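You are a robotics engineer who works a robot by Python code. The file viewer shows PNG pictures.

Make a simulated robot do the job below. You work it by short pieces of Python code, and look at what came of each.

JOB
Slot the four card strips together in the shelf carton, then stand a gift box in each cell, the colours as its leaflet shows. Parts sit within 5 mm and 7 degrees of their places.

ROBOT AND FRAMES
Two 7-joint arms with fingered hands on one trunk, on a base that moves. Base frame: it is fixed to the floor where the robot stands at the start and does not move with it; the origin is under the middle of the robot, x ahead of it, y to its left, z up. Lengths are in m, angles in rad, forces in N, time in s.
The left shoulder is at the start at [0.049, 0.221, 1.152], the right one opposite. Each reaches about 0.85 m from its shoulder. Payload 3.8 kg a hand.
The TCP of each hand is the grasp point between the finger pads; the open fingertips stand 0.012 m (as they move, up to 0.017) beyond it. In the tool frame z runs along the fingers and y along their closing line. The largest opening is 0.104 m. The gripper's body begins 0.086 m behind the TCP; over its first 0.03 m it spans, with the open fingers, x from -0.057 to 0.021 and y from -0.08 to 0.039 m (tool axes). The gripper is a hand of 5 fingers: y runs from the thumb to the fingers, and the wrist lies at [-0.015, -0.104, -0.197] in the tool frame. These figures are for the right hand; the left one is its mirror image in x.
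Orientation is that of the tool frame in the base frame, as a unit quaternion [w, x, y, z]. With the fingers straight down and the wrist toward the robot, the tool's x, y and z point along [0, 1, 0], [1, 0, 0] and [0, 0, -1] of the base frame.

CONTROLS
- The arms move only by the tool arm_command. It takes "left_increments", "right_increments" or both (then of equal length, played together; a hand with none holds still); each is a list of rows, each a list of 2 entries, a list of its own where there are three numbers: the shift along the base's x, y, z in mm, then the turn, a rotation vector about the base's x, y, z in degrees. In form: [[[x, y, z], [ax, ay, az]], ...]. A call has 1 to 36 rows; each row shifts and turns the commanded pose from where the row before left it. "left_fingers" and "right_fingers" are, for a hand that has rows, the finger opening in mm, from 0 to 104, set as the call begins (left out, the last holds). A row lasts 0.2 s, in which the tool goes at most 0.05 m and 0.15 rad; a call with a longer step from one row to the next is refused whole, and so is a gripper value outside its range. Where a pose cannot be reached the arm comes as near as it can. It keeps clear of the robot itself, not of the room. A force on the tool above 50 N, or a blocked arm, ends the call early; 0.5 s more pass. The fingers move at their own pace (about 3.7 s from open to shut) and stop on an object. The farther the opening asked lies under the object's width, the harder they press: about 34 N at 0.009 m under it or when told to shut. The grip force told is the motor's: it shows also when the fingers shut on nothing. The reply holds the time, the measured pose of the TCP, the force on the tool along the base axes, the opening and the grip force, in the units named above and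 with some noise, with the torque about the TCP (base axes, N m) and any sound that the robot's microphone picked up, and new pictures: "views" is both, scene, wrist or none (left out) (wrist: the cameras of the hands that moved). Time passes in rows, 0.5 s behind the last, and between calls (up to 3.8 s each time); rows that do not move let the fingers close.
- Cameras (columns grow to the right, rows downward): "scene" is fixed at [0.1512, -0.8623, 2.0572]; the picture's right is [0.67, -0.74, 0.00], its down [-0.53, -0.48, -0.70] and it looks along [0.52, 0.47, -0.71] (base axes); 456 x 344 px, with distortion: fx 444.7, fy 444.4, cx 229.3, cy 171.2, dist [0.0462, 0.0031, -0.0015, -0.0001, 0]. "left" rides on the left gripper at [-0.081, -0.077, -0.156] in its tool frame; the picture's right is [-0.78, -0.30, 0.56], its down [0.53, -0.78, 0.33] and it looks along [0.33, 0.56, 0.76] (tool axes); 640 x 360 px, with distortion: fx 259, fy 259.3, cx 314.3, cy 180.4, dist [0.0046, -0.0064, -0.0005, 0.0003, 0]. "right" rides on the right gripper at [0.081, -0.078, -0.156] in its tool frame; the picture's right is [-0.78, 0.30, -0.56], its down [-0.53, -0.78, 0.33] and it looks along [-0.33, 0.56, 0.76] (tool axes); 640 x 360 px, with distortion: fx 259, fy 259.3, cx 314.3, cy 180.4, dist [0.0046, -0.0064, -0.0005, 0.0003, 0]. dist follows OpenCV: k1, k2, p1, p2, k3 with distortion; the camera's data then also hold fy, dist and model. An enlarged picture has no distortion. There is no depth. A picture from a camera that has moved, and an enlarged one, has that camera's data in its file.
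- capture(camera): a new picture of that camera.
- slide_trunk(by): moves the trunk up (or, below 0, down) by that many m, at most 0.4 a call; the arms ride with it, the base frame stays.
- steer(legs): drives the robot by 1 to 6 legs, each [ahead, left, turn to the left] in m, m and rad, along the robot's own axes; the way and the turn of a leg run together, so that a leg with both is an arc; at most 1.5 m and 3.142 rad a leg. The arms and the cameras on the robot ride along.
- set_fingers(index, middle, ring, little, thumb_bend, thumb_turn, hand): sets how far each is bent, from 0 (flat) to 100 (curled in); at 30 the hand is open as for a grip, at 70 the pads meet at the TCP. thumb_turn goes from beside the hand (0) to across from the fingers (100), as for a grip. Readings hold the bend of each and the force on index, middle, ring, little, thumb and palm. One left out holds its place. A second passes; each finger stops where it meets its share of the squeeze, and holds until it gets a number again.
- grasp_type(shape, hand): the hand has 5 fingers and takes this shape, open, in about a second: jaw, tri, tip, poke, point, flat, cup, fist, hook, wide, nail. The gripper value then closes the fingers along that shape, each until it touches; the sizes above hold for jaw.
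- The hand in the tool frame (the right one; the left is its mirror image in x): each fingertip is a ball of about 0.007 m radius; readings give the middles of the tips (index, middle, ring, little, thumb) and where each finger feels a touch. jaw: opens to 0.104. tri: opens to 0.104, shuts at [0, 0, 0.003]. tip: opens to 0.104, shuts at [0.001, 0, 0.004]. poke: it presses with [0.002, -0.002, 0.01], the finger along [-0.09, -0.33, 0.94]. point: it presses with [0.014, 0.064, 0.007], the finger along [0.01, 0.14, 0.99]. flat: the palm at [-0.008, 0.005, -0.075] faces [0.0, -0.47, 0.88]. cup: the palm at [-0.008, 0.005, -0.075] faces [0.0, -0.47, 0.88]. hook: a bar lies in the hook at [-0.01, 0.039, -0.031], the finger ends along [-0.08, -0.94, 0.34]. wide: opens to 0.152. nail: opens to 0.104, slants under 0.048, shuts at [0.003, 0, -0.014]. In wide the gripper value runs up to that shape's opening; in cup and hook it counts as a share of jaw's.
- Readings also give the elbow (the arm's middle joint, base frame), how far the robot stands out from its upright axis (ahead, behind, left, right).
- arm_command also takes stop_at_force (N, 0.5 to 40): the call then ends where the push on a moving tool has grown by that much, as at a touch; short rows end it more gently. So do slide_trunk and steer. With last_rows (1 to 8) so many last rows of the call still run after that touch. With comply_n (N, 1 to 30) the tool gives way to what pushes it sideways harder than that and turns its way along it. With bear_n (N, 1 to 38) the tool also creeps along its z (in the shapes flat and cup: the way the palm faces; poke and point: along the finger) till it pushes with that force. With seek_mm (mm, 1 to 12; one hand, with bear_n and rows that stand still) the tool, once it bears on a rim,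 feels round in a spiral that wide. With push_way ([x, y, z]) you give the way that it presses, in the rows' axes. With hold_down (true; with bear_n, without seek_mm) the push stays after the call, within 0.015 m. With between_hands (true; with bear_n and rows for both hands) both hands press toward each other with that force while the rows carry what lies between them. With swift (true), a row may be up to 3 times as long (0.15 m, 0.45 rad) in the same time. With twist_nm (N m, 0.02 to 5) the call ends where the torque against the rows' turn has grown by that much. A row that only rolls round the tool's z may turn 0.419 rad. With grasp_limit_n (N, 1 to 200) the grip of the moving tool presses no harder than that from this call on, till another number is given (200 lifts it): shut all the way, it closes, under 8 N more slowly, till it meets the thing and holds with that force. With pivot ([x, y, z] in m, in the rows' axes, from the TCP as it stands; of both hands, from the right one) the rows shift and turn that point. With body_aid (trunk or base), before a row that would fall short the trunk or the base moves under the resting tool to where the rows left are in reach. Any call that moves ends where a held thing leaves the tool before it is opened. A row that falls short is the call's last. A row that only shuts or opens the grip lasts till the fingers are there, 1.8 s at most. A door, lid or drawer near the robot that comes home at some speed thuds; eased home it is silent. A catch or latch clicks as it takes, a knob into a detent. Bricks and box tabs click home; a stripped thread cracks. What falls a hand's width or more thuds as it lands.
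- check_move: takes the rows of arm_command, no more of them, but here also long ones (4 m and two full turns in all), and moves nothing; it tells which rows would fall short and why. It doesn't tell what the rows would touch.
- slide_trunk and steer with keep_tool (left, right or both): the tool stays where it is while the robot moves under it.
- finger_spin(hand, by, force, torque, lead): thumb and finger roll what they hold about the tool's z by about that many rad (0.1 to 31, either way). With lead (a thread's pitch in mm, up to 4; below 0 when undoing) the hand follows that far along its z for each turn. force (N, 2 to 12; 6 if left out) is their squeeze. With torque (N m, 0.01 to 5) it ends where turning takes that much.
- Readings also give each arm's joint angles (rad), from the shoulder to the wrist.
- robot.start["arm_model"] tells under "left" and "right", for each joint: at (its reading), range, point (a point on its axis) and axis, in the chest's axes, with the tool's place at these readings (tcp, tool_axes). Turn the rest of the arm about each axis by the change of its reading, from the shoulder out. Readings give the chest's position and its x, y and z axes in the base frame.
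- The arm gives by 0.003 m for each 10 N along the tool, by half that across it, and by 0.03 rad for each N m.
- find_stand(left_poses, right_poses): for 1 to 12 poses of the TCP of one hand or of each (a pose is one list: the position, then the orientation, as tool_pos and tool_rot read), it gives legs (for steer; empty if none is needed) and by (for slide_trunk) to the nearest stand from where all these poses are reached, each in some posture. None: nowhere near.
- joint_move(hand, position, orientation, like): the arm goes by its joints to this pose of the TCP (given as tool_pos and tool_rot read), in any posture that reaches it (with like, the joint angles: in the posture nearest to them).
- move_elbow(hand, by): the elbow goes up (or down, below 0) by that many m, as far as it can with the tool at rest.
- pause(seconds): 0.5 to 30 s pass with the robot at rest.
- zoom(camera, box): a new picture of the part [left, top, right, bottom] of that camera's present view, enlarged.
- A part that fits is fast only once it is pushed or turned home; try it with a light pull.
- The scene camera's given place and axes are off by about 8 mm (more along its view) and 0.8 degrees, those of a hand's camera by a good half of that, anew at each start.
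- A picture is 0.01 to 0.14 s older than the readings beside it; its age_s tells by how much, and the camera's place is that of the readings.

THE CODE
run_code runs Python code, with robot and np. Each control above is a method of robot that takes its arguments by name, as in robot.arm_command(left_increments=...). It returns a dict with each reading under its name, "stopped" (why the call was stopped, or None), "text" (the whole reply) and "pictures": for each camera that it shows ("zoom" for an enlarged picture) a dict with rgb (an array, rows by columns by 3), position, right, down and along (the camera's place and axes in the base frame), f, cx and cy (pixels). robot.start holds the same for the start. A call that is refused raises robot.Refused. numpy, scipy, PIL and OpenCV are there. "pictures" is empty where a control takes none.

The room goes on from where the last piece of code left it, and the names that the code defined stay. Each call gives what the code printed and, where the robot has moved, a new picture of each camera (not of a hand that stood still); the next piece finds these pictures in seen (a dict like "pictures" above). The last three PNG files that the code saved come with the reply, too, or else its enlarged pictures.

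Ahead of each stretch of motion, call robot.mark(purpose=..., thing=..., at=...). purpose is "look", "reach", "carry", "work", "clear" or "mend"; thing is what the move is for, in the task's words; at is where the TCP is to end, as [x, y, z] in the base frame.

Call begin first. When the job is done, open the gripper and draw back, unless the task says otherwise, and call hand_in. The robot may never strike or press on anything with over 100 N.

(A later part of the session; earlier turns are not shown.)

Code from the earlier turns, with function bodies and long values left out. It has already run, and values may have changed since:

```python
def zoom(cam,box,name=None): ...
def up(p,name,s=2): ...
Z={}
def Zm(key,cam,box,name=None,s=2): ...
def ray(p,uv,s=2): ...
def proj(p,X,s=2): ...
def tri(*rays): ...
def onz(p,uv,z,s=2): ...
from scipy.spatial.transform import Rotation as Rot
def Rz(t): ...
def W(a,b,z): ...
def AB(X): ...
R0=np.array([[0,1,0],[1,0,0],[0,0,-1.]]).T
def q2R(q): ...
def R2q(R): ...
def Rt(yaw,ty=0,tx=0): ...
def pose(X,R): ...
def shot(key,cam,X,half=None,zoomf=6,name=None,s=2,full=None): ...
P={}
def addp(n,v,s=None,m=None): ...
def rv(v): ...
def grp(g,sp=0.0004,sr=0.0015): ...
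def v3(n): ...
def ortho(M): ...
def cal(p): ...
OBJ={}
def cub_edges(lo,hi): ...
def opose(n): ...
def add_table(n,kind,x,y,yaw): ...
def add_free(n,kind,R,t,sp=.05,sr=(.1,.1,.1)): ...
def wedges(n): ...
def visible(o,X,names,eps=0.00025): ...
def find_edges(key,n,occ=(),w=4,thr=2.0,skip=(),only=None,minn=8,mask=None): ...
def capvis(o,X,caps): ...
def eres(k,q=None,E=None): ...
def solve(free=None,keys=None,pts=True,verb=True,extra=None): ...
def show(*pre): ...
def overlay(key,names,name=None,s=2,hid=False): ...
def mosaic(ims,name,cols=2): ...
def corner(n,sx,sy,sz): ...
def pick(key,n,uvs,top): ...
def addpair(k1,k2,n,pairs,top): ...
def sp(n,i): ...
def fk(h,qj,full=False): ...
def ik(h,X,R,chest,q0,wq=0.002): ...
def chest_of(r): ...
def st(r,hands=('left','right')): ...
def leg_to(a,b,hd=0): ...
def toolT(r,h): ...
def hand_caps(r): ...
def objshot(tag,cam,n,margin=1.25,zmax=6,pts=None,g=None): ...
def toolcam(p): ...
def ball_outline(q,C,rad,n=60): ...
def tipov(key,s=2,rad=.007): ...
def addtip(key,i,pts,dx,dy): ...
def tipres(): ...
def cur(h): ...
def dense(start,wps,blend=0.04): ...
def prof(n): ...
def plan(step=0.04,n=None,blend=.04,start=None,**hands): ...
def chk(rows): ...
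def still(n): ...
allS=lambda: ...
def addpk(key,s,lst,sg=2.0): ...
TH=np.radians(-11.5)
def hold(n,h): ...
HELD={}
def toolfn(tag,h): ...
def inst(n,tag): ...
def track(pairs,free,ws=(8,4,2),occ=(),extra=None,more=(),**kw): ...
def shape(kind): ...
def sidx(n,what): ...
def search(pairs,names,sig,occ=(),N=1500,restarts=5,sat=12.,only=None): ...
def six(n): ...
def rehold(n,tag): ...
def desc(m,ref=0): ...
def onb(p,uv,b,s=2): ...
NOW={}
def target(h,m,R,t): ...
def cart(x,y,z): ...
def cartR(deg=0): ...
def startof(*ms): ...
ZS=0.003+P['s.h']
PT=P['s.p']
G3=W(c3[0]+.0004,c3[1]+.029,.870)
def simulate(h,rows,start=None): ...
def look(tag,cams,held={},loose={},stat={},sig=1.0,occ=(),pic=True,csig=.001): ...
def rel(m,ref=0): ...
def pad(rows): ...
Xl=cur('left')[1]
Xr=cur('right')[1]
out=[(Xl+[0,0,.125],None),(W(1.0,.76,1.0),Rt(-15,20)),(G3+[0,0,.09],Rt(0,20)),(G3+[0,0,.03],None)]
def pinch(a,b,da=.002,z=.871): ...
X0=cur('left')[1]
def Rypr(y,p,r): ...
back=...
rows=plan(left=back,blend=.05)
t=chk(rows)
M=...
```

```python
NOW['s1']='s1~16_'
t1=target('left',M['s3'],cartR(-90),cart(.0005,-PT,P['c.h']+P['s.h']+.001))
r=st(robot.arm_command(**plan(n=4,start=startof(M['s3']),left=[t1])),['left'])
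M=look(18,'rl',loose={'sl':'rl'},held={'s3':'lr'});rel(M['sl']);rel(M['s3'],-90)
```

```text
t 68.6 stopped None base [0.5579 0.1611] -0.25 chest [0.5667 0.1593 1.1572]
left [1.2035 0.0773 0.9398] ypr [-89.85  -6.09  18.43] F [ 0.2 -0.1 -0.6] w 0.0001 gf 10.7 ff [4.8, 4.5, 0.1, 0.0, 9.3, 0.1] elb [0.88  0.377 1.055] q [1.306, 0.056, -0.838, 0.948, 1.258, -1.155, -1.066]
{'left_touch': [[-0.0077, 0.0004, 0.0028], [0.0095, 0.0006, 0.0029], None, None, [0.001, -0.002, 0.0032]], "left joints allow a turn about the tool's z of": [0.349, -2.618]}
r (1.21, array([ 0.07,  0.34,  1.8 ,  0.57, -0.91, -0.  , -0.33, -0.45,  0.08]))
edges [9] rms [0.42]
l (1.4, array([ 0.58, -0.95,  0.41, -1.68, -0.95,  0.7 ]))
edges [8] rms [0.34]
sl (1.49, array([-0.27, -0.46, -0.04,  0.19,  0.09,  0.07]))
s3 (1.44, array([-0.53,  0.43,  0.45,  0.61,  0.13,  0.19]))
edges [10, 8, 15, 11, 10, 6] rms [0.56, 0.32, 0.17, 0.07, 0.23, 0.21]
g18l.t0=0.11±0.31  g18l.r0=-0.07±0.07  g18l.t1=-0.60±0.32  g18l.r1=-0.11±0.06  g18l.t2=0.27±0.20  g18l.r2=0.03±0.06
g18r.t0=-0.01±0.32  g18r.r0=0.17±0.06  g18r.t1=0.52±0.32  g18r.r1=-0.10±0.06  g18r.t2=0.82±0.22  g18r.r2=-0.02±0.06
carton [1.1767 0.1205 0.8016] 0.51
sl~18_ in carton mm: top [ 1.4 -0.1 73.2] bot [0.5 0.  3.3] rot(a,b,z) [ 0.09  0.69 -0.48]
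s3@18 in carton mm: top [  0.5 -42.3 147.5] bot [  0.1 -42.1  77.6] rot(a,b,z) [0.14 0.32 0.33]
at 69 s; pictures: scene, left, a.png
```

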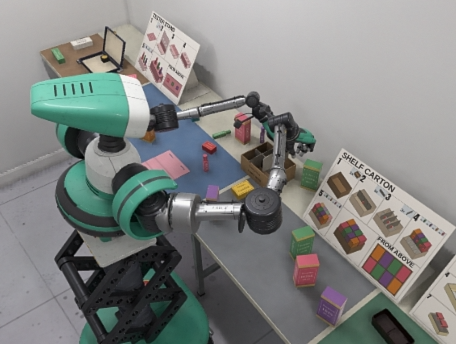

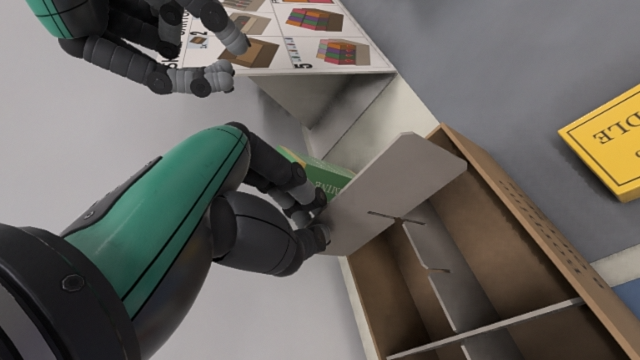

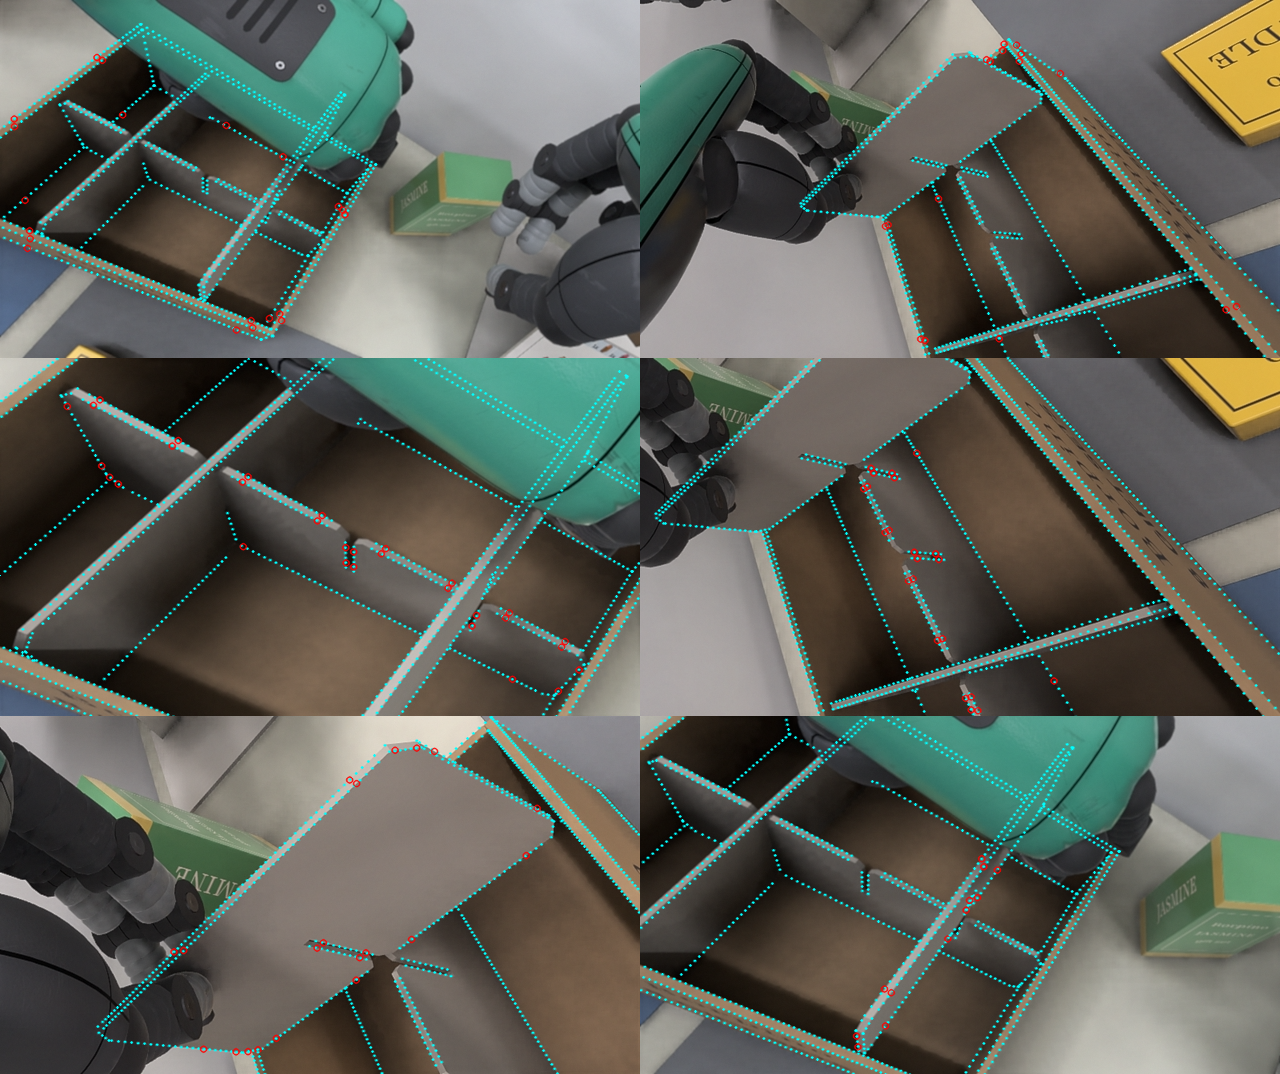

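```python
t2=target('left',M['s3'],cartR(-90),cart(.0006,-PT,ZS-.0003))
robot.mark(purpose='work',thing='second cross strip into the long strip',at=list(t2[0]))
rows=plan(step=.005,start=startof(M['s3']),left=[t2]);t=chk(rows)
r=st(robot.arm_command(**rows,stop_at_force=5),['left'])
M=look(19,'rl',loose={'sl':'rl'},held={'s3':'lr'});rel(M['sl']);rel(M['s3'],-90)
```

```text
18 rows: every row is in reach
left fingertips at the last pose, as now bent (base frame): [[1.187, -0.167, 0.86], [1.203, -0.171, 0.865], [1.2, -0.153, 0.934], [1.21, -0.152, 0.943], [1.197, -0.157, 0.863]]
t 72.5 stopped None base [0.5579 0.1611] -0.25 chest [0.5666 0.1594 1.1573]
left [1.2026 0.0781 0.8642] ypr [-90.47  -6.2   18.72] F [-0.5 -0.4  0.4] w 0.0001 gf 11.2 ff [4.9, 3.8, 0.0, 0.0, 8.8, 0.0] elb [0.87  0.368 1.026] q [1.194, 0.038, -0.843, 0.881, 1.25, -1.049, -1.19]
{'left_touch': [[-0.0081, -0.0014, 0.0031], [0.01, 0.0003, 0.0024], None, None, [0.0013, -0.002, 0.0027]], "left joints allow a turn about the tool's z of": [0.349, -2.269]}
r (1.3, array([ 0.36,  0.61,  0.72,  1.05, -1.92, -0.17, -0.04, -0.58, -0.7 ]))
edges [11] rms [0.55]
l (1.45, array([ 0.53, -1.07,  1.  , -1.41, -3.06,  1.52]))
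edges [7] rms [0.62]
sl (1.05, array([ 0.68, -1.77, -0.33, -0.17,  1.95, -0.35]))
s3 (1.82, array([ 0.25, -1.5 , -1.51, -1.35,  0.2 , -0.93]))
edges [12, 6, 3, 7, 6, 3] rms [0.6, 0.55, 0.48, 0.43, 0.24, 0.67]
g19l.t0=0.42±0.32  g19l.r0=-0.03±0.07  g19l.t1=-0.46±0.33  g19l.r1=0.00±0.07  g19l.t2=0.44±0.20  g19l.r2=0.06±0.07
g19r.t0=-0.18±0.33  g19r.r0=0.15±0.06  g19r.t1=0.54±0.34  g19r.r1=-0.04±0.06  g19r.t2=0.64±0.25  g19r.r2=-0.00±0.07
carton [1.1754 0.1199 0.8016] -0.01
sl~19_ in carton mm: top [ 2.2 -0.3 73.8] bot [ 0.5 -0.6  3.9] rot(a,b,z) [-0.25  1.38 -0.64]
s3@19 in carton mm: top [  0.4 -41.   73. ] bot [ -0.7 -41.3   3.1] rot(a,b,z) [-0.22  0.88 -0.55]
at 73 s; pictures: scene, left, a.png
```

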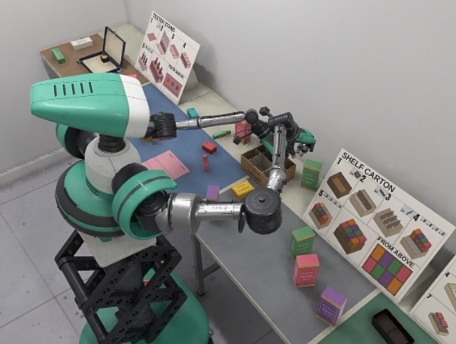

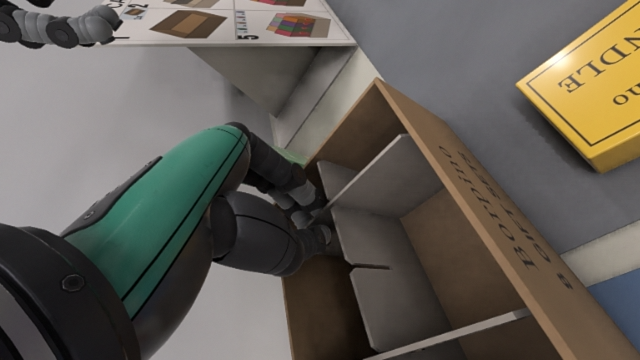

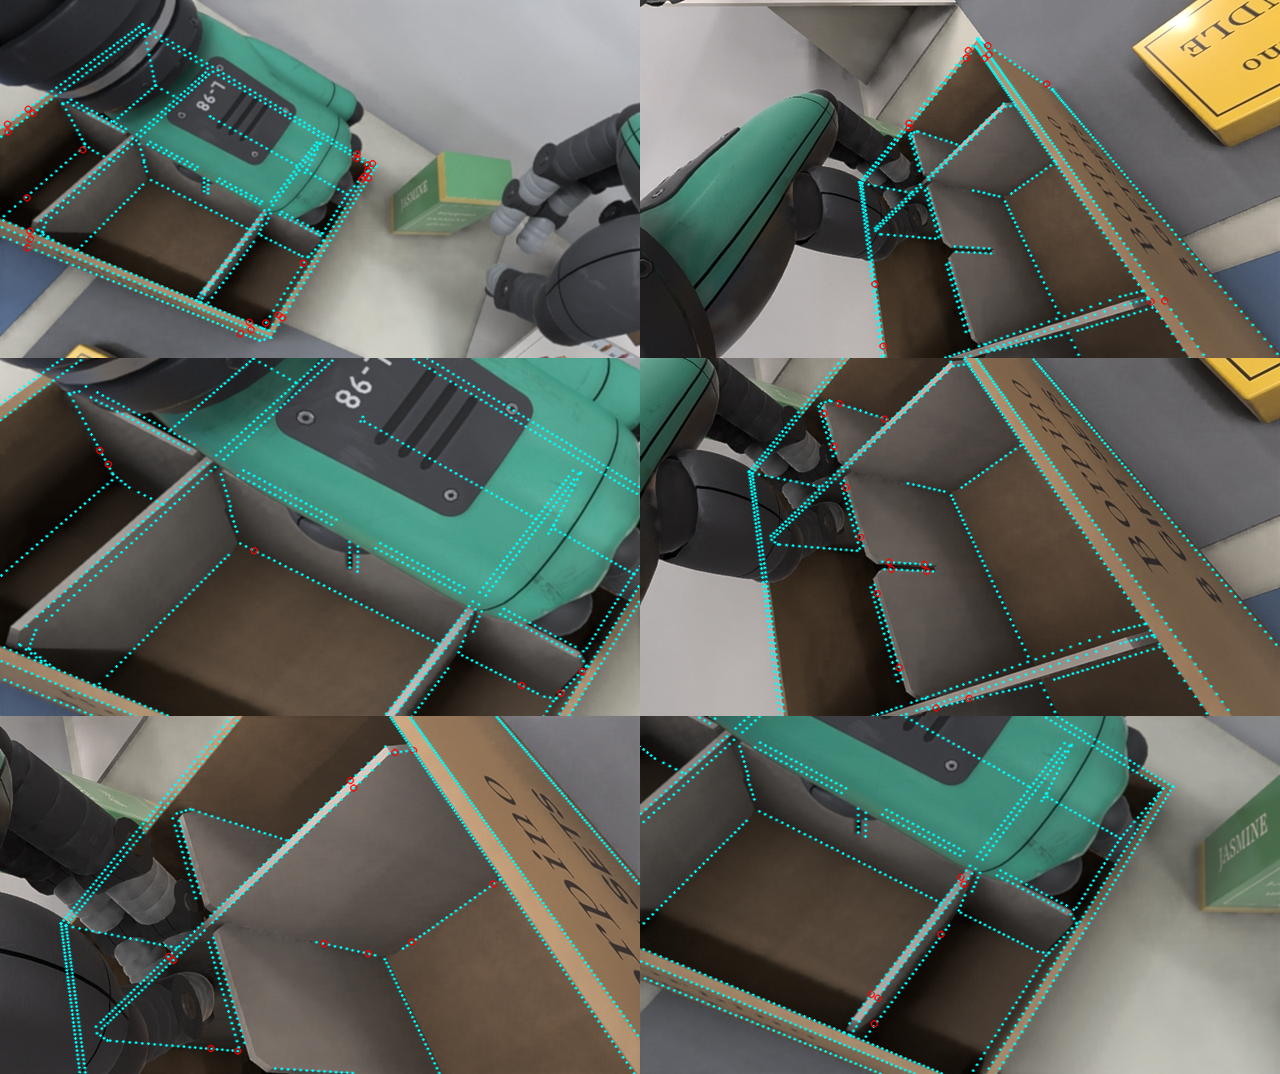

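```python
def drop(n,m,tag):
    R,t=opose(m);add_free(f'{n}~{tag}d_',OBJ[n]['kind'],R,t,.003,(.05,.05,.05));NOW[n]=f'{n}~{tag}d_';HELD.pop(n,None)
drop('s3',M['s3'],19)
Xl=cur('left')[1];G2=W(0.9285,0.8308+.028,.871)
robot.mark(purpose='clear',thing='second cross strip',at=list(Xl+[0,0,.125]))
r=st(robot.arm_command(left_increments=still(2),left_fingers=12),['left'])
robot.mark(purpose='reach',thing='third cross strip',at=list(G2))
out=[(Xl+[0,0,.125],None),(W(.98,.76,1.0),Rt(-15,20)),(G2+[0,0,.09],Rt(0,20)),(G2+[0,0,.03],None)]
t=chk(plan(n=36,left=out+[(G2,None),(G2+[0,0,.14],None),(W(1.2,.25,1.01),Rt(-90,20)),(W(1.203,.12,.865),Rypr(-90,-6,19))]))
if t.startswith('every'):
    r=st(robot.arm_command(**plan(left=out)),['left'])
    NOW['s2']='s2';P['s2.t0']+=.003;P['s2.r1']+=.04
    M=look(20,'r',loose={'sl':'r','s1':'r','s3':'r','s2':'l'},sig=1.5);rel(M['sl']);rel(M['s1'],-90);rel(M['s3'],-90);desc(M['s2']);print(AB(toolfn(20,'left')()[1]))
```

```text
t 74.2 stopped None base [0.5579 0.1611] -0.25 chest [0.5667 0.1593 1.1572]
left [1.2028 0.0781 0.8638] ypr [-90.47  -6.2   18.72] F [ 0.4 -0.2  0.7] w 0.012 gf 0.2 ff [0.0, 0.0, 0.0, 0.1, 0.0, 0.0] elb [0.87  0.368 1.026] q [1.196, 0.037, -0.843, 0.88, 1.25, -1.049, -1.192]
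{'left_mean force': [-0.14, 0.11, 0.08], 'right_mean force': [-0.14, 0.17, 0.02], "left joints allow a turn about the tool's z of": [0.349, -2.269]}
36 rows: every row is in reach
left fingertips at the last pose, as now bent (base frame): [[1.193, -0.134, 0.861], [1.21, -0.137, 0.867], [1.211, -0.11, 0.926], [1.22, -0.109, 0.935], [1.207, -0.109, 0.862]]
t 80.6 stopped None base [0.5579 0.1612] -0.25 chest [0.5664 0.1595 1.1577]
left [0.9263 0.8577 0.9021] ypr [-0.19  0.05 19.64] F [-0.2 -0.5 -0.5] w 0.012 gf 0.0 ff [0.0, 0.0, 0.0, 0.0, 0.0, 0.0] elb [0.563 0.658 1.236] q [0.742, 1.981, -1.155, 1.569, 1.957, -0.377, -0.552]
{"left joints allow a turn about the tool's z of": [2.269, 0.0]}
r (1.3, array([-0.13,  0.27,  0.94,  1.5 , -0.56, -0.07,  0.18, -0.36, -0.01]))
edges [13] rms [0.59]
sl (1.71, array([-0.2 ,  0.63, -0.65,  0.08, -0.7 ,  0.09]))
s1 (1.69, array([-0.26,  0.76,  0.12,  0.18, -1.38, -0.54]))
s3 (2.23, array([ 1.09, -0.34, -1.82, -0.9 ,  3.99,  0.15]))
s2 (0.95, array([-0.38, -0.47, -0.38,  0.25,  0.66, -0.14]))
edges [13, 15, 4, 4, 10] rms [0.59, 0.24, 0.17, 0.16, 0.23]
g20l.t0=0.02±0.39  g20l.r0=0.00±0.09  g20l.t1=0.02±0.39  g20l.r1=-0.01±0.09  g20l.t2=0.03±0.39  g20l.r2=0.00±0.09
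g20r.t0=-0.02±0.37  g20r.r0=0.12±0.07  g20r.t1=0.07±0.36  g20r.r1=-0.07±0.07  g20r.t2=0.66±0.24  g20r.r2=0.01±0.08
carton [1.1759 0.1193 0.8016] -0.04
sl~20_ in carton mm: top [ 1.3  0.8 72.8] bot [0.5 0.9 2.9] rot(a,b,z) [ 0.06  0.66 -0.43]
s1~20_ in carton mm: top [ 1.2 43.1 73.8] bot [ 0.1 41.4  3.9] rot(a,b,z) [-1.37  0.88 -0.73]
s3~20_ in carton mm: top [  0.5 -40.8  73.4] bot [ -0.4 -40.7   3.5] rot(a,b,z) [ 0.09  0.69 -0.35]
s2~20_ top [0.9289 0.8309 0.878 ] bot [0.9255 0.8309 0.8082] rot(a,b,z) [ 0.04  2.82 -0.1 ]
[0.9271 0.8578 0.9018]
at 81 s; pictures: scene, left, a.png
```

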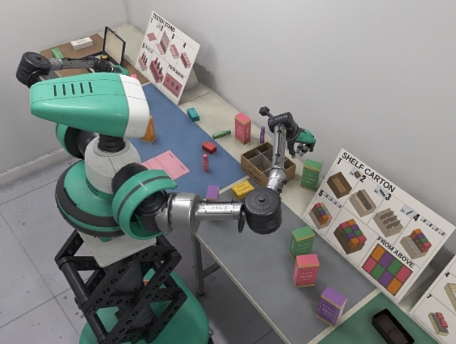

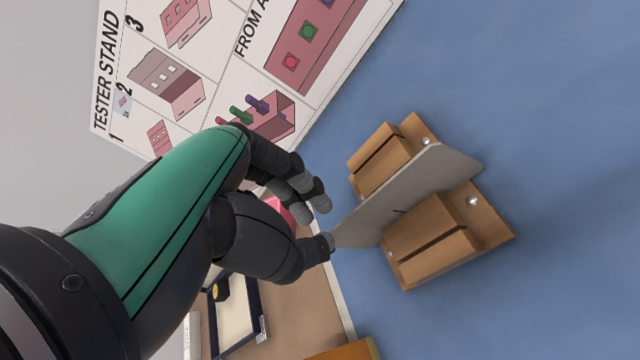

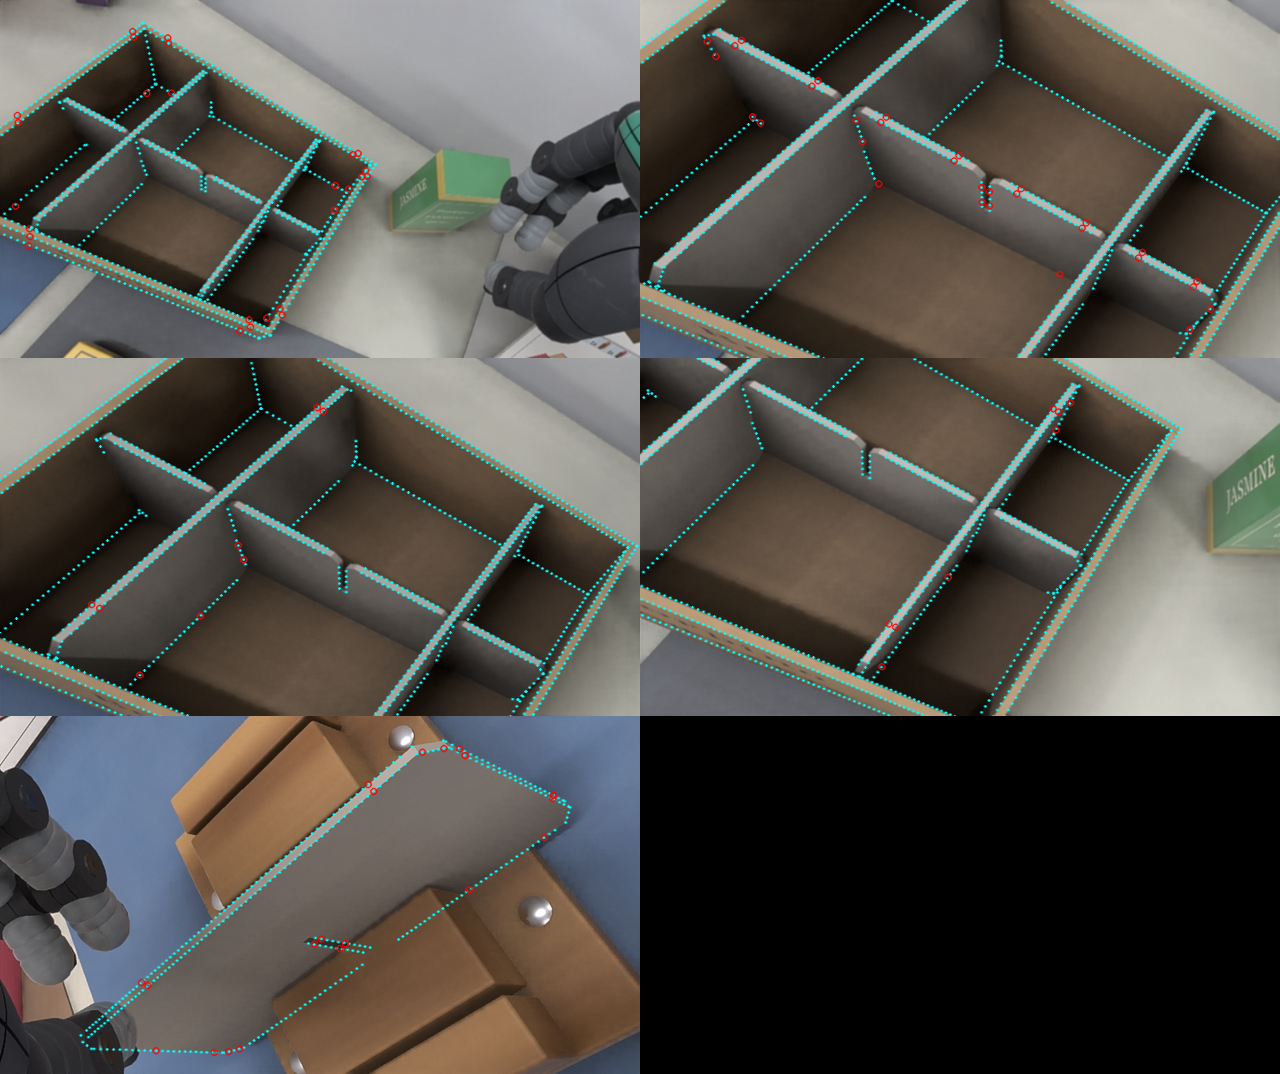

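```python
r=pinch(0.9278,0.8308+.028,da=.001,z=.8705)
if r['left_grasp_force']>8 and min(r['left_finger forces'][:2])>2:
    OBJ['s2']=dict(OBJ[NOW['s2']],par=NOW['s2']);NOW.pop('s2');hold('s2','left');X0=cur('left')[1]
    back=[(X0+[0,0,.15],None),(W(1.19,.30,1.02),Rypr(-80,-4,20)),(W(1.204,.125,.99),Rypr(-90,-6,19.5)),(W(1.204,.12,.948),None)]
    robot.mark(purpose='carry',thing='third cross strip',at=list(W(1.204,.12,.865)))
    rows=plan(left=back,blend=.05);t=chk(rows)
    if t.startswith('every'):
        r=st(robot.arm_command(**rows));P['s2@.r1']=np.radians(3)
        M=look(21,'rl',loose={'sl':'rl'},held={'s2':'lr'},sig=1.7);rel(M['sl']);rel(M['s2'],-90)
```

```text
t 81.7 stopped None base [0.5579 0.1612] -0.25 chest [0.5664 0.1596 1.1577]
left [0.9312 0.8601 0.8706] ypr [ 0.28 -0.08 20.06] F [-0.9 -0.2 -0.3] w 0.012 gf 0.0 ff [0.0, 0.0, 0.0, 0.1, 0.1, 0.0] elb [0.575 0.664 1.224] q [0.705, 1.923, -1.182, 1.536, 1.915, -0.302, -0.515]
{"left joints allow a turn about the tool's z of": [1.745, 0.0]}
t 82.9 stopped None base [0.5579 0.1612] -0.25 chest [0.5664 0.1596 1.1577]
left [0.9298 0.8576 0.8711] ypr [-0.18  0.2  20.38] F [ 0.3 -0.1  0.1] w 0.0 gf 11.3 ff [5.0, 4.1, 0.1, 0.1, 9.0, 0.0] elb [0.576 0.663 1.224] q [0.702, 1.929, -1.178, 1.545, 1.908, -0.305, -0.515]
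{'left_mean force': [0.13, 0.15, 0.23], 'left_touch': [[-0.0101, 0.0004, 0.0035], [0.009, 0.0004, 0.0027], None, None, [-0.0005, -0.0012, 0.0026]], 'right_mean force': [-0.14, -0.12, 0.16], "left joints allow a turn about the tool's z of": [1.745, 0.0]}
[[-0.0091, 0.0038, 0.004], [0.0093, 0.0051, 0.0032], [0.0253, -0.008, -0.06], [0.0358, -0.0088, -0.0652], [-0.0006, -0.0083, 0.002]]
28 rows: every row is in reach
left fingertips at the last pose, as now bent (base frame): [[1.196, -0.124, 0.944], [1.212, -0.128, 0.951], [1.211, -0.109, 1.013], [1.22, -0.108, 1.022], [1.206, -0.114, 0.947]]
t 89.1 stopped None base [0.5579 0.1611] -0.25 chest [0.5667 0.1593 1.157 ]
left [1.2037 0.1194 0.9504] ypr [-89.89  -5.88  19.47] F [ 0.5 -0.1 -1.3] w 0.0004 gf 11.6 ff [4.9, 4.4, 0.0, 0.0, 9.4, 0.0] elb [0.881 0.409 1.047] q [1.272, 0.173, -0.812, 1.079, 1.279, -1.197, -1.068]
right [ 1.1712 -0.0289  1.0199] ypr [ 0.05 -0.23  0.1 ] F [0.2 0.  0.2] w 0.0118 gf 0.0 ff [0.0, 0.1, 0.0, 0.1, 0.1, 0.0] elb [ 0.816 -0.261  1.185] q [1.864, 0.848, -1.592, 1.658, 1.199, -1.218, 0.878]
{'left_touch': [[-0.0078, -0.0018, 0.0029], [0.0107, 0.0003, 0.0028], None, None, [-0.0003, -0.002, 0.0028]], "left joints allow a turn about the tool's z of": [0.524, -2.967]}
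r (1.22, array([ 0.05, -0.02,  1.5 , -0.11, -1.16,  0.44,  0.28, -0.39,  0.21]))
edges [12] rms [0.46]
l (1.46, array([-0.57, -1.25,  2.81, -1.35, -0.37,  0.56]))
edges [14] rms [0.46]
sl (1.8, array([ 0.1 ,  0.16,  0.1 , -0.55,  0.06, -0.06]))
s2 (1.51, array([-0.42, -0.  , -0.02,  1.24,  0.31, -0.03]))
edges [12, 14, 13, 8, 10, 7] rms [0.46, 0.45, 0.26, 0.13, 0.21, 0.18]
g21l.t0=-0.36±0.30  g21l.r0=-0.16±0.06  g21l.t1=-0.36±0.31  g21l.r1=-0.16±0.06  g21l.t2=1.35±0.21  g21l.r2=0.00±0.06
g21r.t0=0.28±0.31  g21r.r0=0.13±0.06  g21r.t1=0.30±0.32  g21r.r1=-0.10±0.06  g21r.t2=0.55±0.22  g21r.r2=-0.04±0.06
carton [1.1762 0.1197 0.8016] -0.06
sl~21_ in carton mm: top [ 1.4  0.8 73. ] bot [0.7 0.9 3.1] rot(a,b,z) [ 0.05  0.57 -0.46]
s2@21 in carton mm: top [ -0.2   1.4 156.2] bot [ 0.3  1.9 86.3] rot(a,b,z) [ 0.46 -0.42  0.12]
at 89 s; pictures: scene, left, a.png
```

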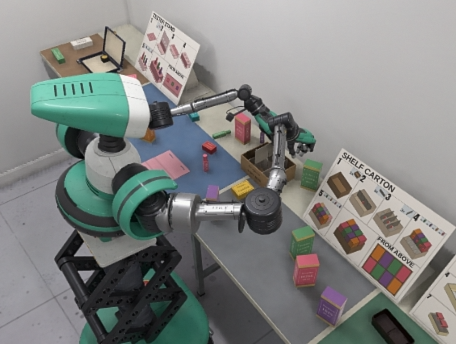

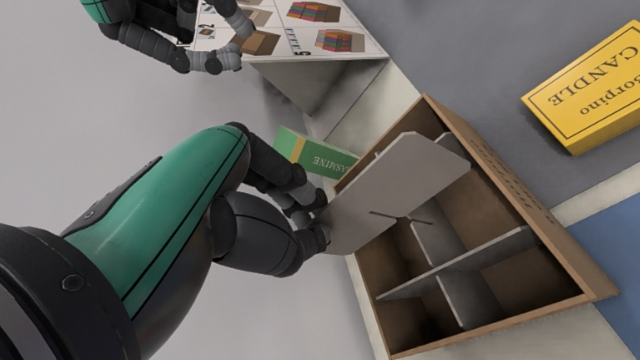

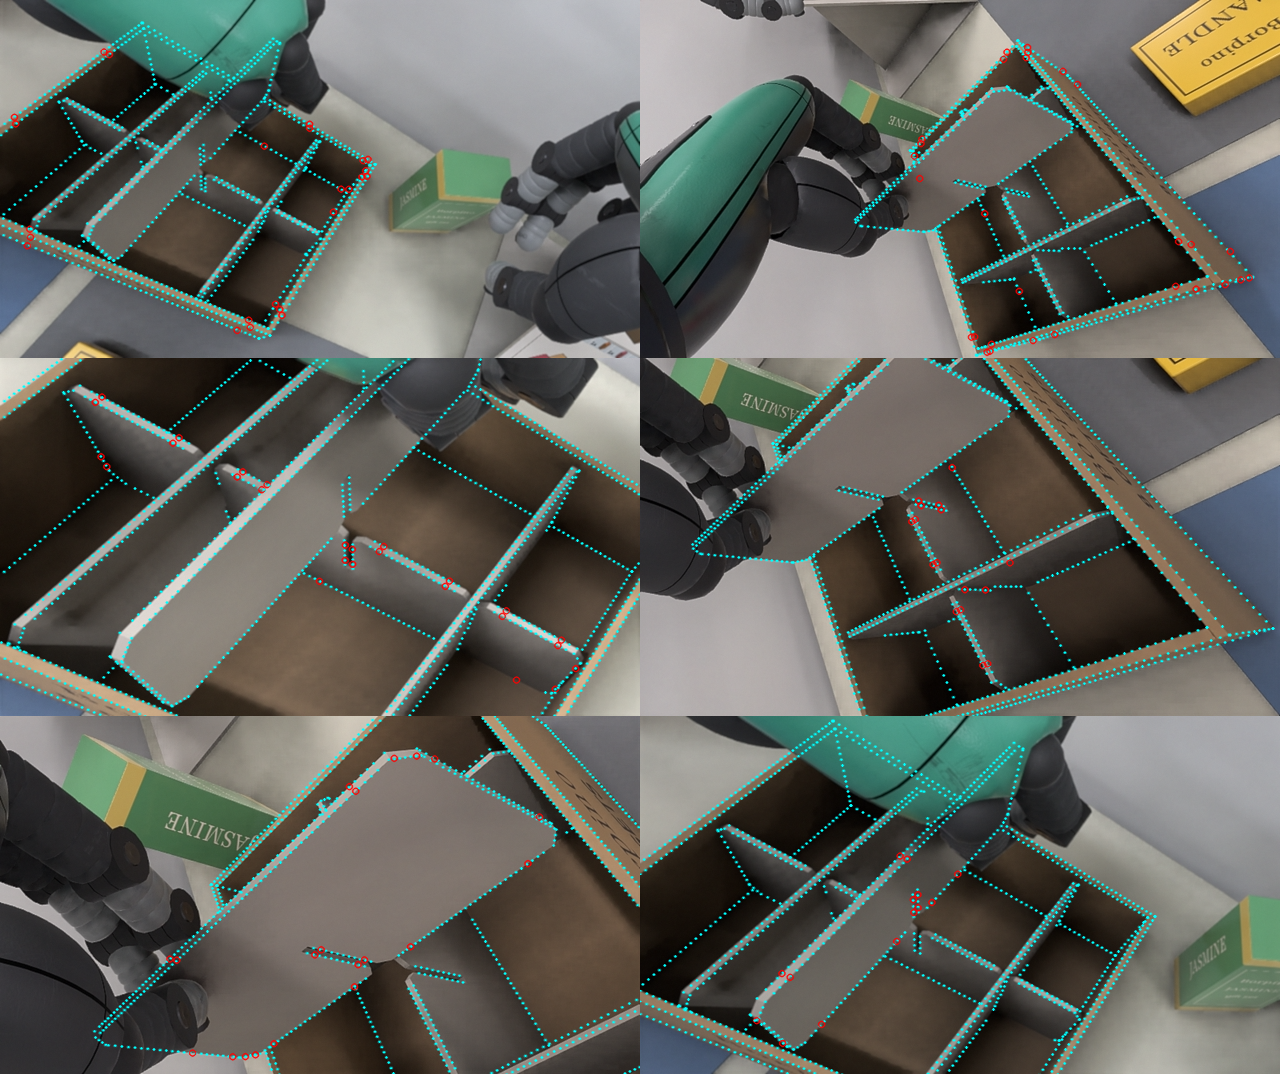

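```python
t1=target('left',M['s2'],cartR(-90.3),cart(.0008,.0007,P['c.h']+P['s.h']+.002));t2=target('left',M['s2'],cartR(-90.3),cart(.0008,.0007,ZS-.0003))
robot.mark(purpose='work',thing='third cross strip into the long strip',at=list(t2[0]))
rows=plan(step=.005,blend=.002,start=startof(M['s2']),left=[t1,t2]);t=chk(rows)
r=st(robot.arm_command(**rows,stop_at_force=5),['left'])
M=look(22,'rl',held={'s2':'lr'});rel(M['s2'],-90)
```

```text
20 rows: every row is in reach
left fingertips at the last pose, as now bent (base frame): [[1.197, -0.126, 0.86], [1.214, -0.129, 0.867], [1.21, -0.11, 0.936], [1.22, -0.111, 0.944], [1.208, -0.115, 0.864]]
t 92.0 stopped stopped in row 12 (left hand): the force on the tool changed by as much as was asked; the commanded pose now lies on the row's line, as far along as the tool got base [0.5579 0.1611] -0.25 chest [0.5665 0.1592 1.157 ]
left [1.2051 0.1199 0.9081] ypr [-90.3   -6.44  18.98] F [-0.1 -0.3 -0.2] w 0.0007 gf 11.6 ff [5.0, 4.8, 0.1, 0.0, 9.8, 0.0] elb [0.875 0.407 1.031] q [1.213, 0.155, -0.808, 1.023, 1.283, -1.145, -1.148]
{'left_touch': [[-0.0082, -0.002, 0.0029], [0.0085, -0.0003, 0.003], None, None, [0.0006, -0.0021, 0.0033]], "left joints allow a turn about the tool's z of": [0.524, -2.967], 'stopped in row 12 (left hand)': "the force on the tool changed by as much as was asked; the commanded pose now lies on the row's line, as far along as the tool got"}
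r (1.21, array([-0.02,  0.25,  1.18,  0.64, -1.52, -0.12, -0.21,  0.12,  0.4 ]))
edges [13] rms [0.56]
l (1.42, array([-0.18, -0.8 ,  1.86, -0.81, -1.77,  1.32]))
edges [14] rms [0.44]
s2 (1.2, array([ 0.79, -1.24, -1.48, -2.93,  1.31, -3.06]))
edges [13, 14, 10, 8] rms [0.55, 0.43, 0.36, 0.3]
g22l.t0=-0.08±0.32  g22l.r0=-0.10±0.06  g22l.t1=-0.15±0.32  g22l.r1=-0.21±0.06  g22l.t2=1.16±0.21  g22l.r2=0.07±0.07
g22r.t0=0.16±0.32  g22r.r0=0.15±0.06  g22r.t1=0.11±0.33  g22r.r1=-0.06±0.06  g22r.t2=0.55±0.23  g22r.r2=-0.08±0.07
carton [1.1757 0.1199 0.8016] 0.11
s2@22 in carton mm: top [  2.3   2.5 116.4] bot [-0.4  4.7 46.5] rot(a,b,z) [ 1.69  2.22 -3.99]
at 92 s; pictures: scene, left, a.png
```

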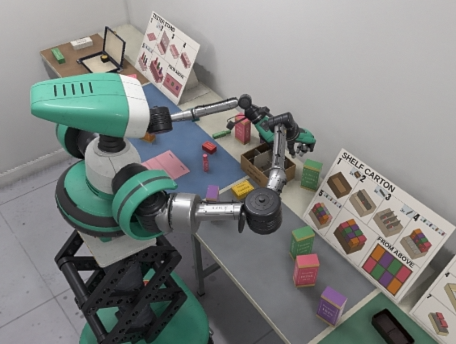

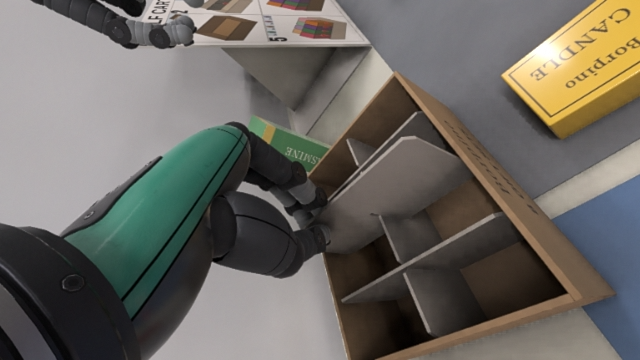

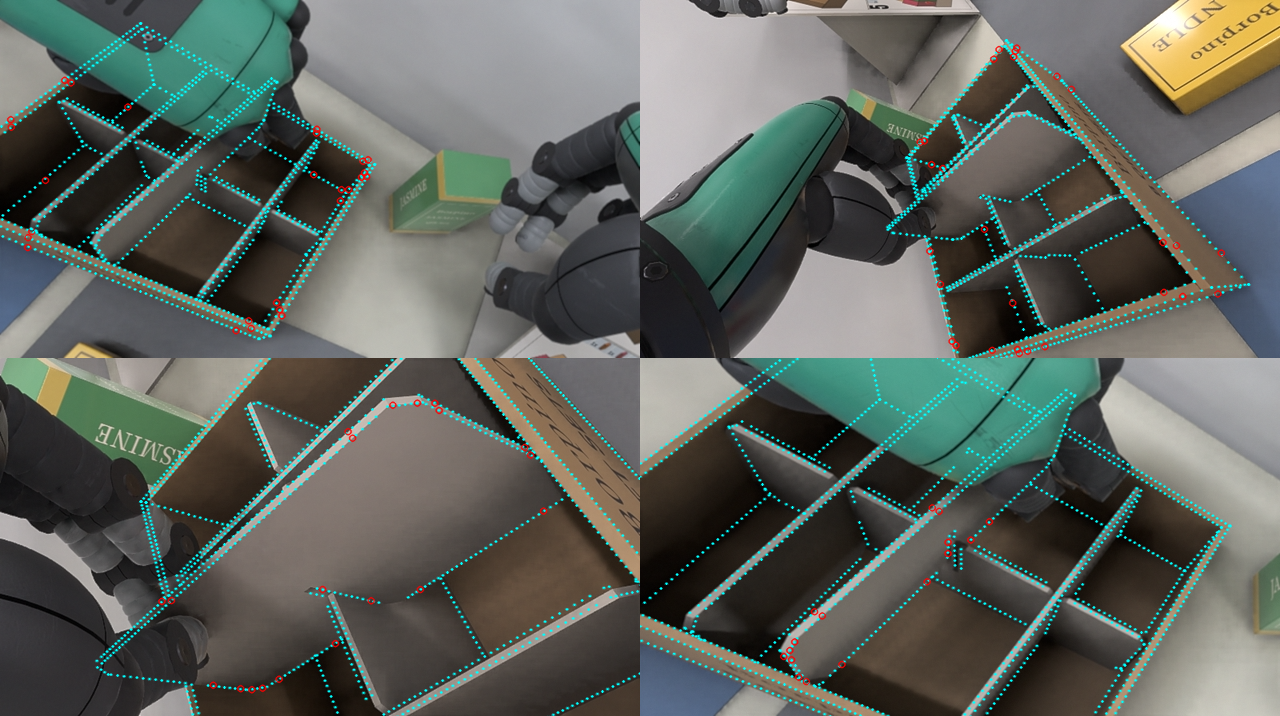

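```python
t1=target('left',M['s2'],cartR(-90.3),cart(.0008,.0008,.1135))
robot.mark(purpose='mend',thing='third cross strip into the long strip',at=list(t1[0]))
r=st(robot.arm_command(**plan(n=4,start=startof(M['s2']),left=[t1]),stop_at_force=6),['left']);print(r['left_fingertips'])
M=look(23,'rl',loose={'sl':'rl'},held={'s2':'lr'},sig=1.5);rel(M['sl']);rel(M['s2'],-90)
k=objshot(23,'left','x',pts=[cart(0,0,.06),cart(0,0,.09)]);up(Z[k],'b.png')
```

```text
t 93.3 stopped None base [0.5579 0.1611] -0.25 chest [0.5669 0.1593 1.157 ]
left [1.2037 0.1209 0.9059] ypr [-86.77  -8.07  20.85] F [-0.4 -0.5 -1. ] w 0.0001 gf 10.7 ff [4.3, 4.7, 0.0, 0.0, 9.0, 0.1] elb [0.865 0.418 1.019] q [1.157, 0.201, -0.81, 1.14, 1.223, -1.077, -1.049]
{'left_touch': [[-0.0079, 0.0, 0.003], [0.0085, 0.0, 0.0027], None, None, [0.0001, -0.0027, 0.0034]], "left joints allow a turn about the tool's z of": [0.698, -2.443]}
[[-0.0082, 0.0039, 0.0035], [0.0085, 0.0051, 0.0035], [0.0255, -0.0048, -0.0663], [0.0367, -0.0049, -0.0691], [-0.0004, -0.0074, 0.0023]]
r (1.26, array([-0.42,  0.56,  0.72,  0.25, -1.52,  0.15, -0.03, -0.09,  0.13]))
edges [12] rms [0.47]
l (1.34, array([-1.88, -1.83,  1.65,  0.2 , -2.03,  1.07]))
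edges [14] rms [0.48]
sl (1.53, array([-0.67,  0.37,  0.39, -1.04,  0.35,  0.05]))
s2 (1.3, array([-0.14,  1.31,  0.63,  1.23, -0.28,  2.29]))
edges [12, 14, 10, 10, 8, 6] rms [0.49, 0.52, 0.24, 0.12, 0.23, 0.28]
g23l.t0=-0.42±0.31  g23l.r0=-0.07±0.05  g23l.t1=-0.44±0.31  g23l.r1=-0.16±0.06  g23l.t2=1.18±0.20  g23l.r2=-0.01±0.06
g23r.t0=0.35±0.32  g23r.r0=0.14±0.06  g23r.t1=0.37±0.32  g23r.r1=-0.11±0.06  g23r.t2=0.55±0.22  g23r.r2=-0.04±0.06
carton [1.1761 0.1202 0.8016] 0.14
sl~23_ in carton mm: top [ 1.   0.8 73.3] bot [-0.1  0.7  3.4] rot(a,b,z) [-0.06  0.94 -0.5 ]
s2@23 in carton mm: top [ -0.2  -1.3 113.1] bot [ 1.2 -1.9 43.2] rot(a,b,z) [-0.51 -1.14  3.99]
at 97 s; pictures: scene, left, a.png, b.png
```

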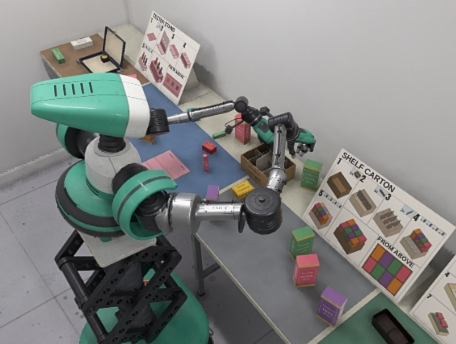

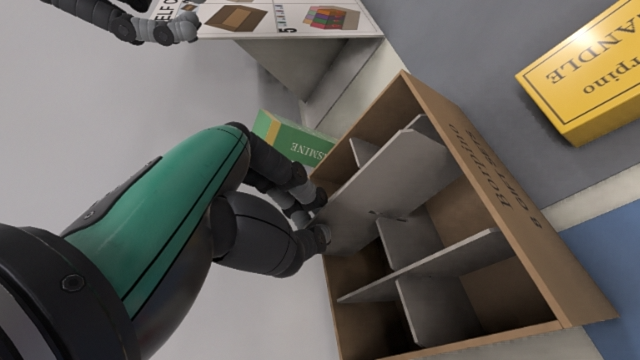

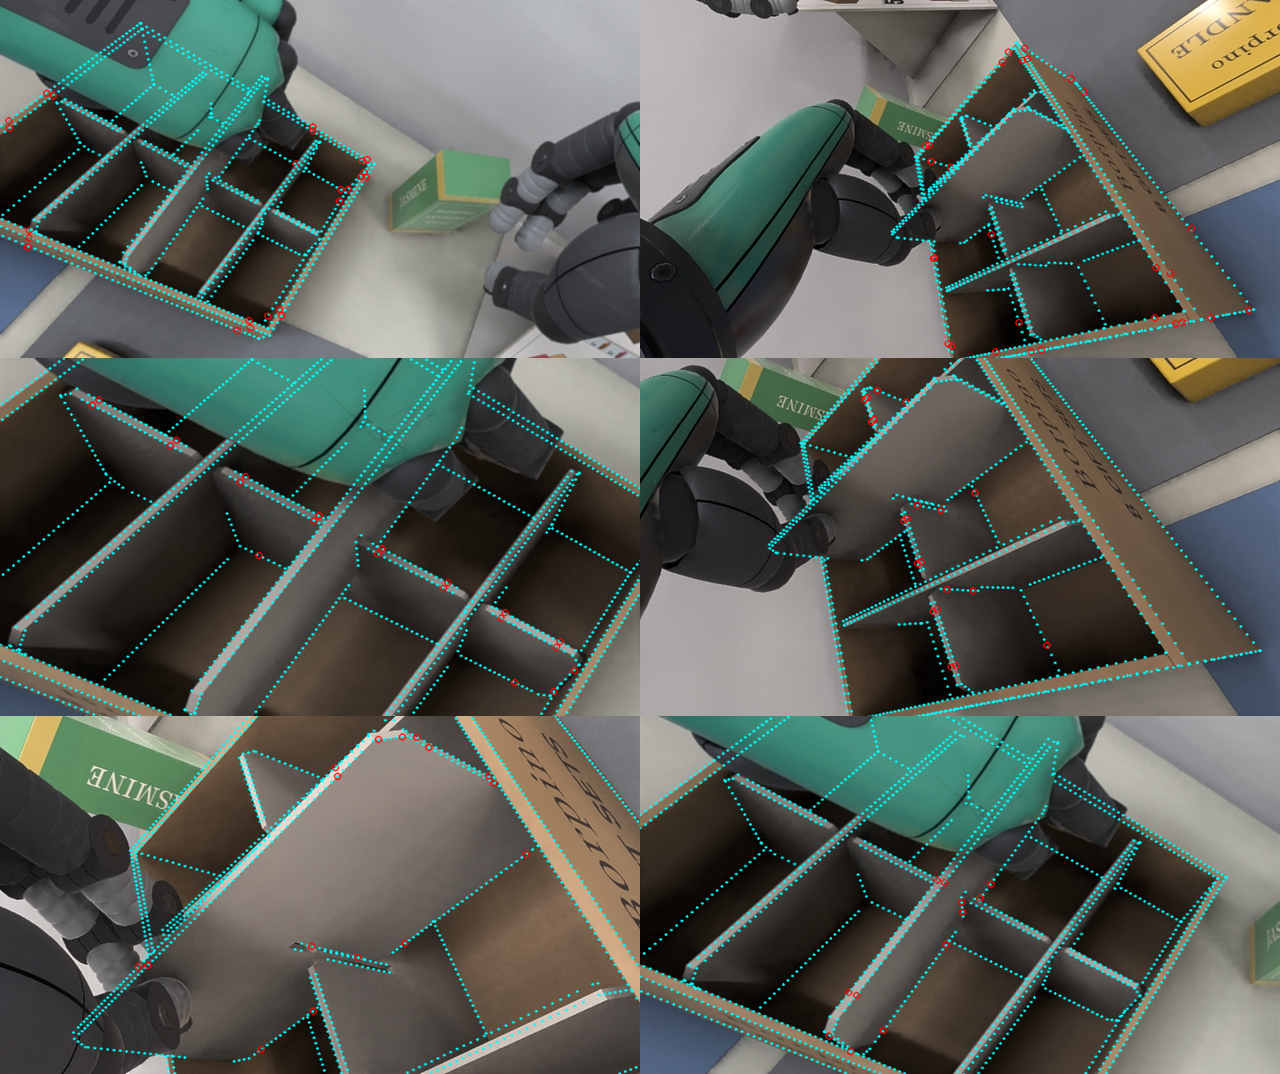

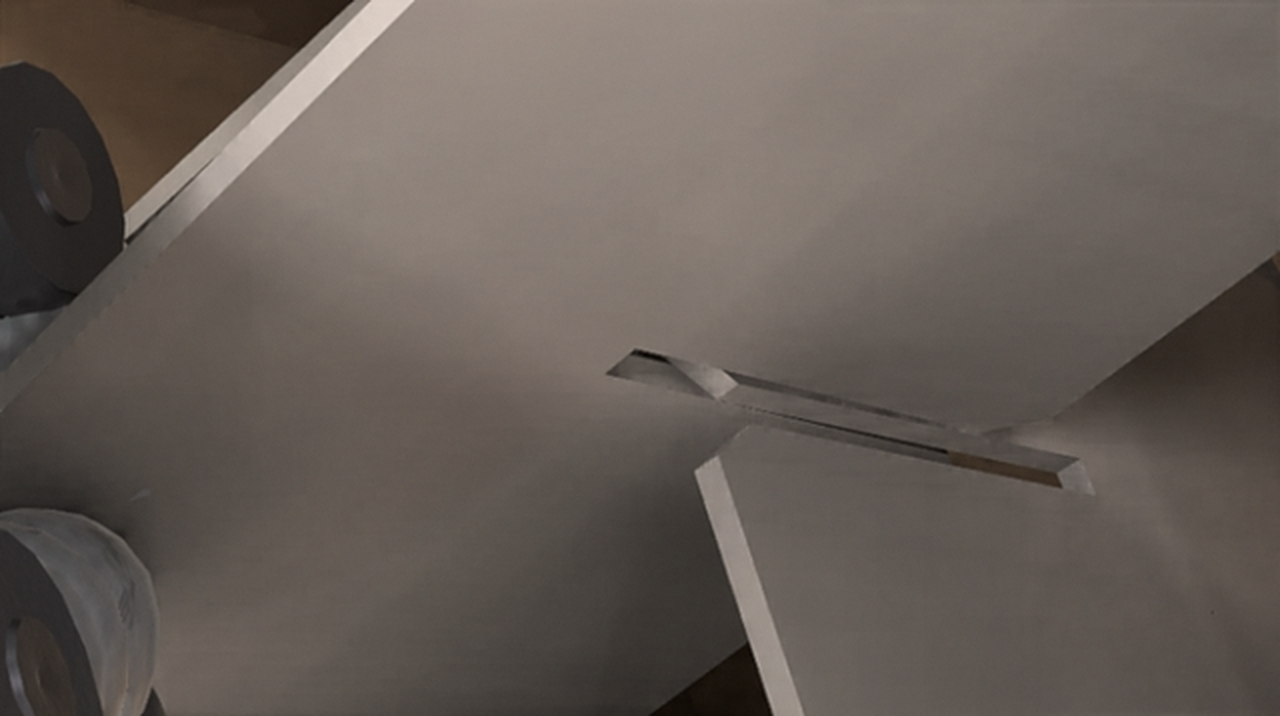

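```python
t1=target('left',M['s2'],cartR(-90.3),cart(.0005,.0007,.1105));t2=target('left',M['s2'],cartR(-90.3),cart(.0005,.0007,.098))
r=st(robot.arm_command(**plan(step=.005,blend=.001,start=startof(M['s2']),left=[t1,t2]),stop_at_force=6),['left']);print(r['left_fingertips'])
M=look(24,'rl',loose={'sl':'rl'},held={'s2':'lr'},sig=1.5);rel(M['sl']);rel(M['s2'],-90)
k=objshot(24,'left','x',pts=[cart(0,0,.05),cart(0,0,.08)]);up(Z[k],'b.png')
```

```text
t 99.2 stopped None base [0.5579 0.1611] -0.25 chest [0.5667 0.1593 1.157 ]
left [1.2056 0.1214 0.8918] ypr [-91.03  -7.52  19.87] F [ 0.2  0.  -0.1] w 0.0004 gf 11.0 ff [5.1, 4.9, 0.0, 0.1, 9.7, 0.0] elb [0.87  0.407 1.022] q [1.169, 0.164, -0.798, 1.03, 1.292, -1.11, -1.196]
{'left_touch': [[-0.0094, -0.0009, 0.0033], [0.0106, 0.0005, 0.0024], None, None, [0.0002, -0.0025, 0.0029]], "left joints allow a turn about the tool's z of": [0.524, -2.443]}
[[-0.009, 0.0043, 0.0039], [0.0096, 0.0046, 0.0032], [0.0255, -0.0048, -0.0663], [0.0367, -0.0049, -0.0691], [0.0016, -0.008, 0.0026]]
r (1.34, array([ 0.27,  0.42,  0.78,  0.65, -1.33,  0.32,  0.17, -0.23,  0.32]))
edges [13] rms [0.53]
l (1.36, array([-0.75, -0.17,  0.55, -1.5 , -1.4 ,  0.8 ]))
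edges [11] rms [0.56]
sl (1.63, array([-0.29,  0.29,  0.46, -0.27, -0.33,  0.09]))
s2 (1.47, array([-0.01,  0.09, -0.08, -0.27, -0.28,  0.29]))
edges [12, 11, 11, 12, 8, 6] rms [0.52, 0.56, 0.39, 0.2, 0.23, 0.26]
g24l.t0=-0.17±0.31  g24l.r0=-0.07±0.06  g24l.t1=-0.07±0.31  g24l.r1=-0.11±0.06  g24l.t2=0.68±0.21  g24l.r2=0.04±0.06
g24r.t0=0.17±0.32  g24r.r0=0.15±0.06  g24r.t1=0.10±0.33  g24r.r1=-0.10±0.06  g24r.t2=0.46±0.22  g24r.r2=-0.06±0.06
carton [1.1762 0.12   0.8016] 0.18
sl~24_ in carton mm: top [ 0.8  1.2 73.9] bot [-0.1  1.   4. ] rot(a,b,z) [-0.17  0.71 -0.47]
s2@24 in carton mm: top [ 0.9  1.5 98.3] bot [ 0.6  0.8 28.4] rot(a,b,z) [-0.6   0.22  0.04]
at 99 s; pictures: scene, left, a.png, b.png
```

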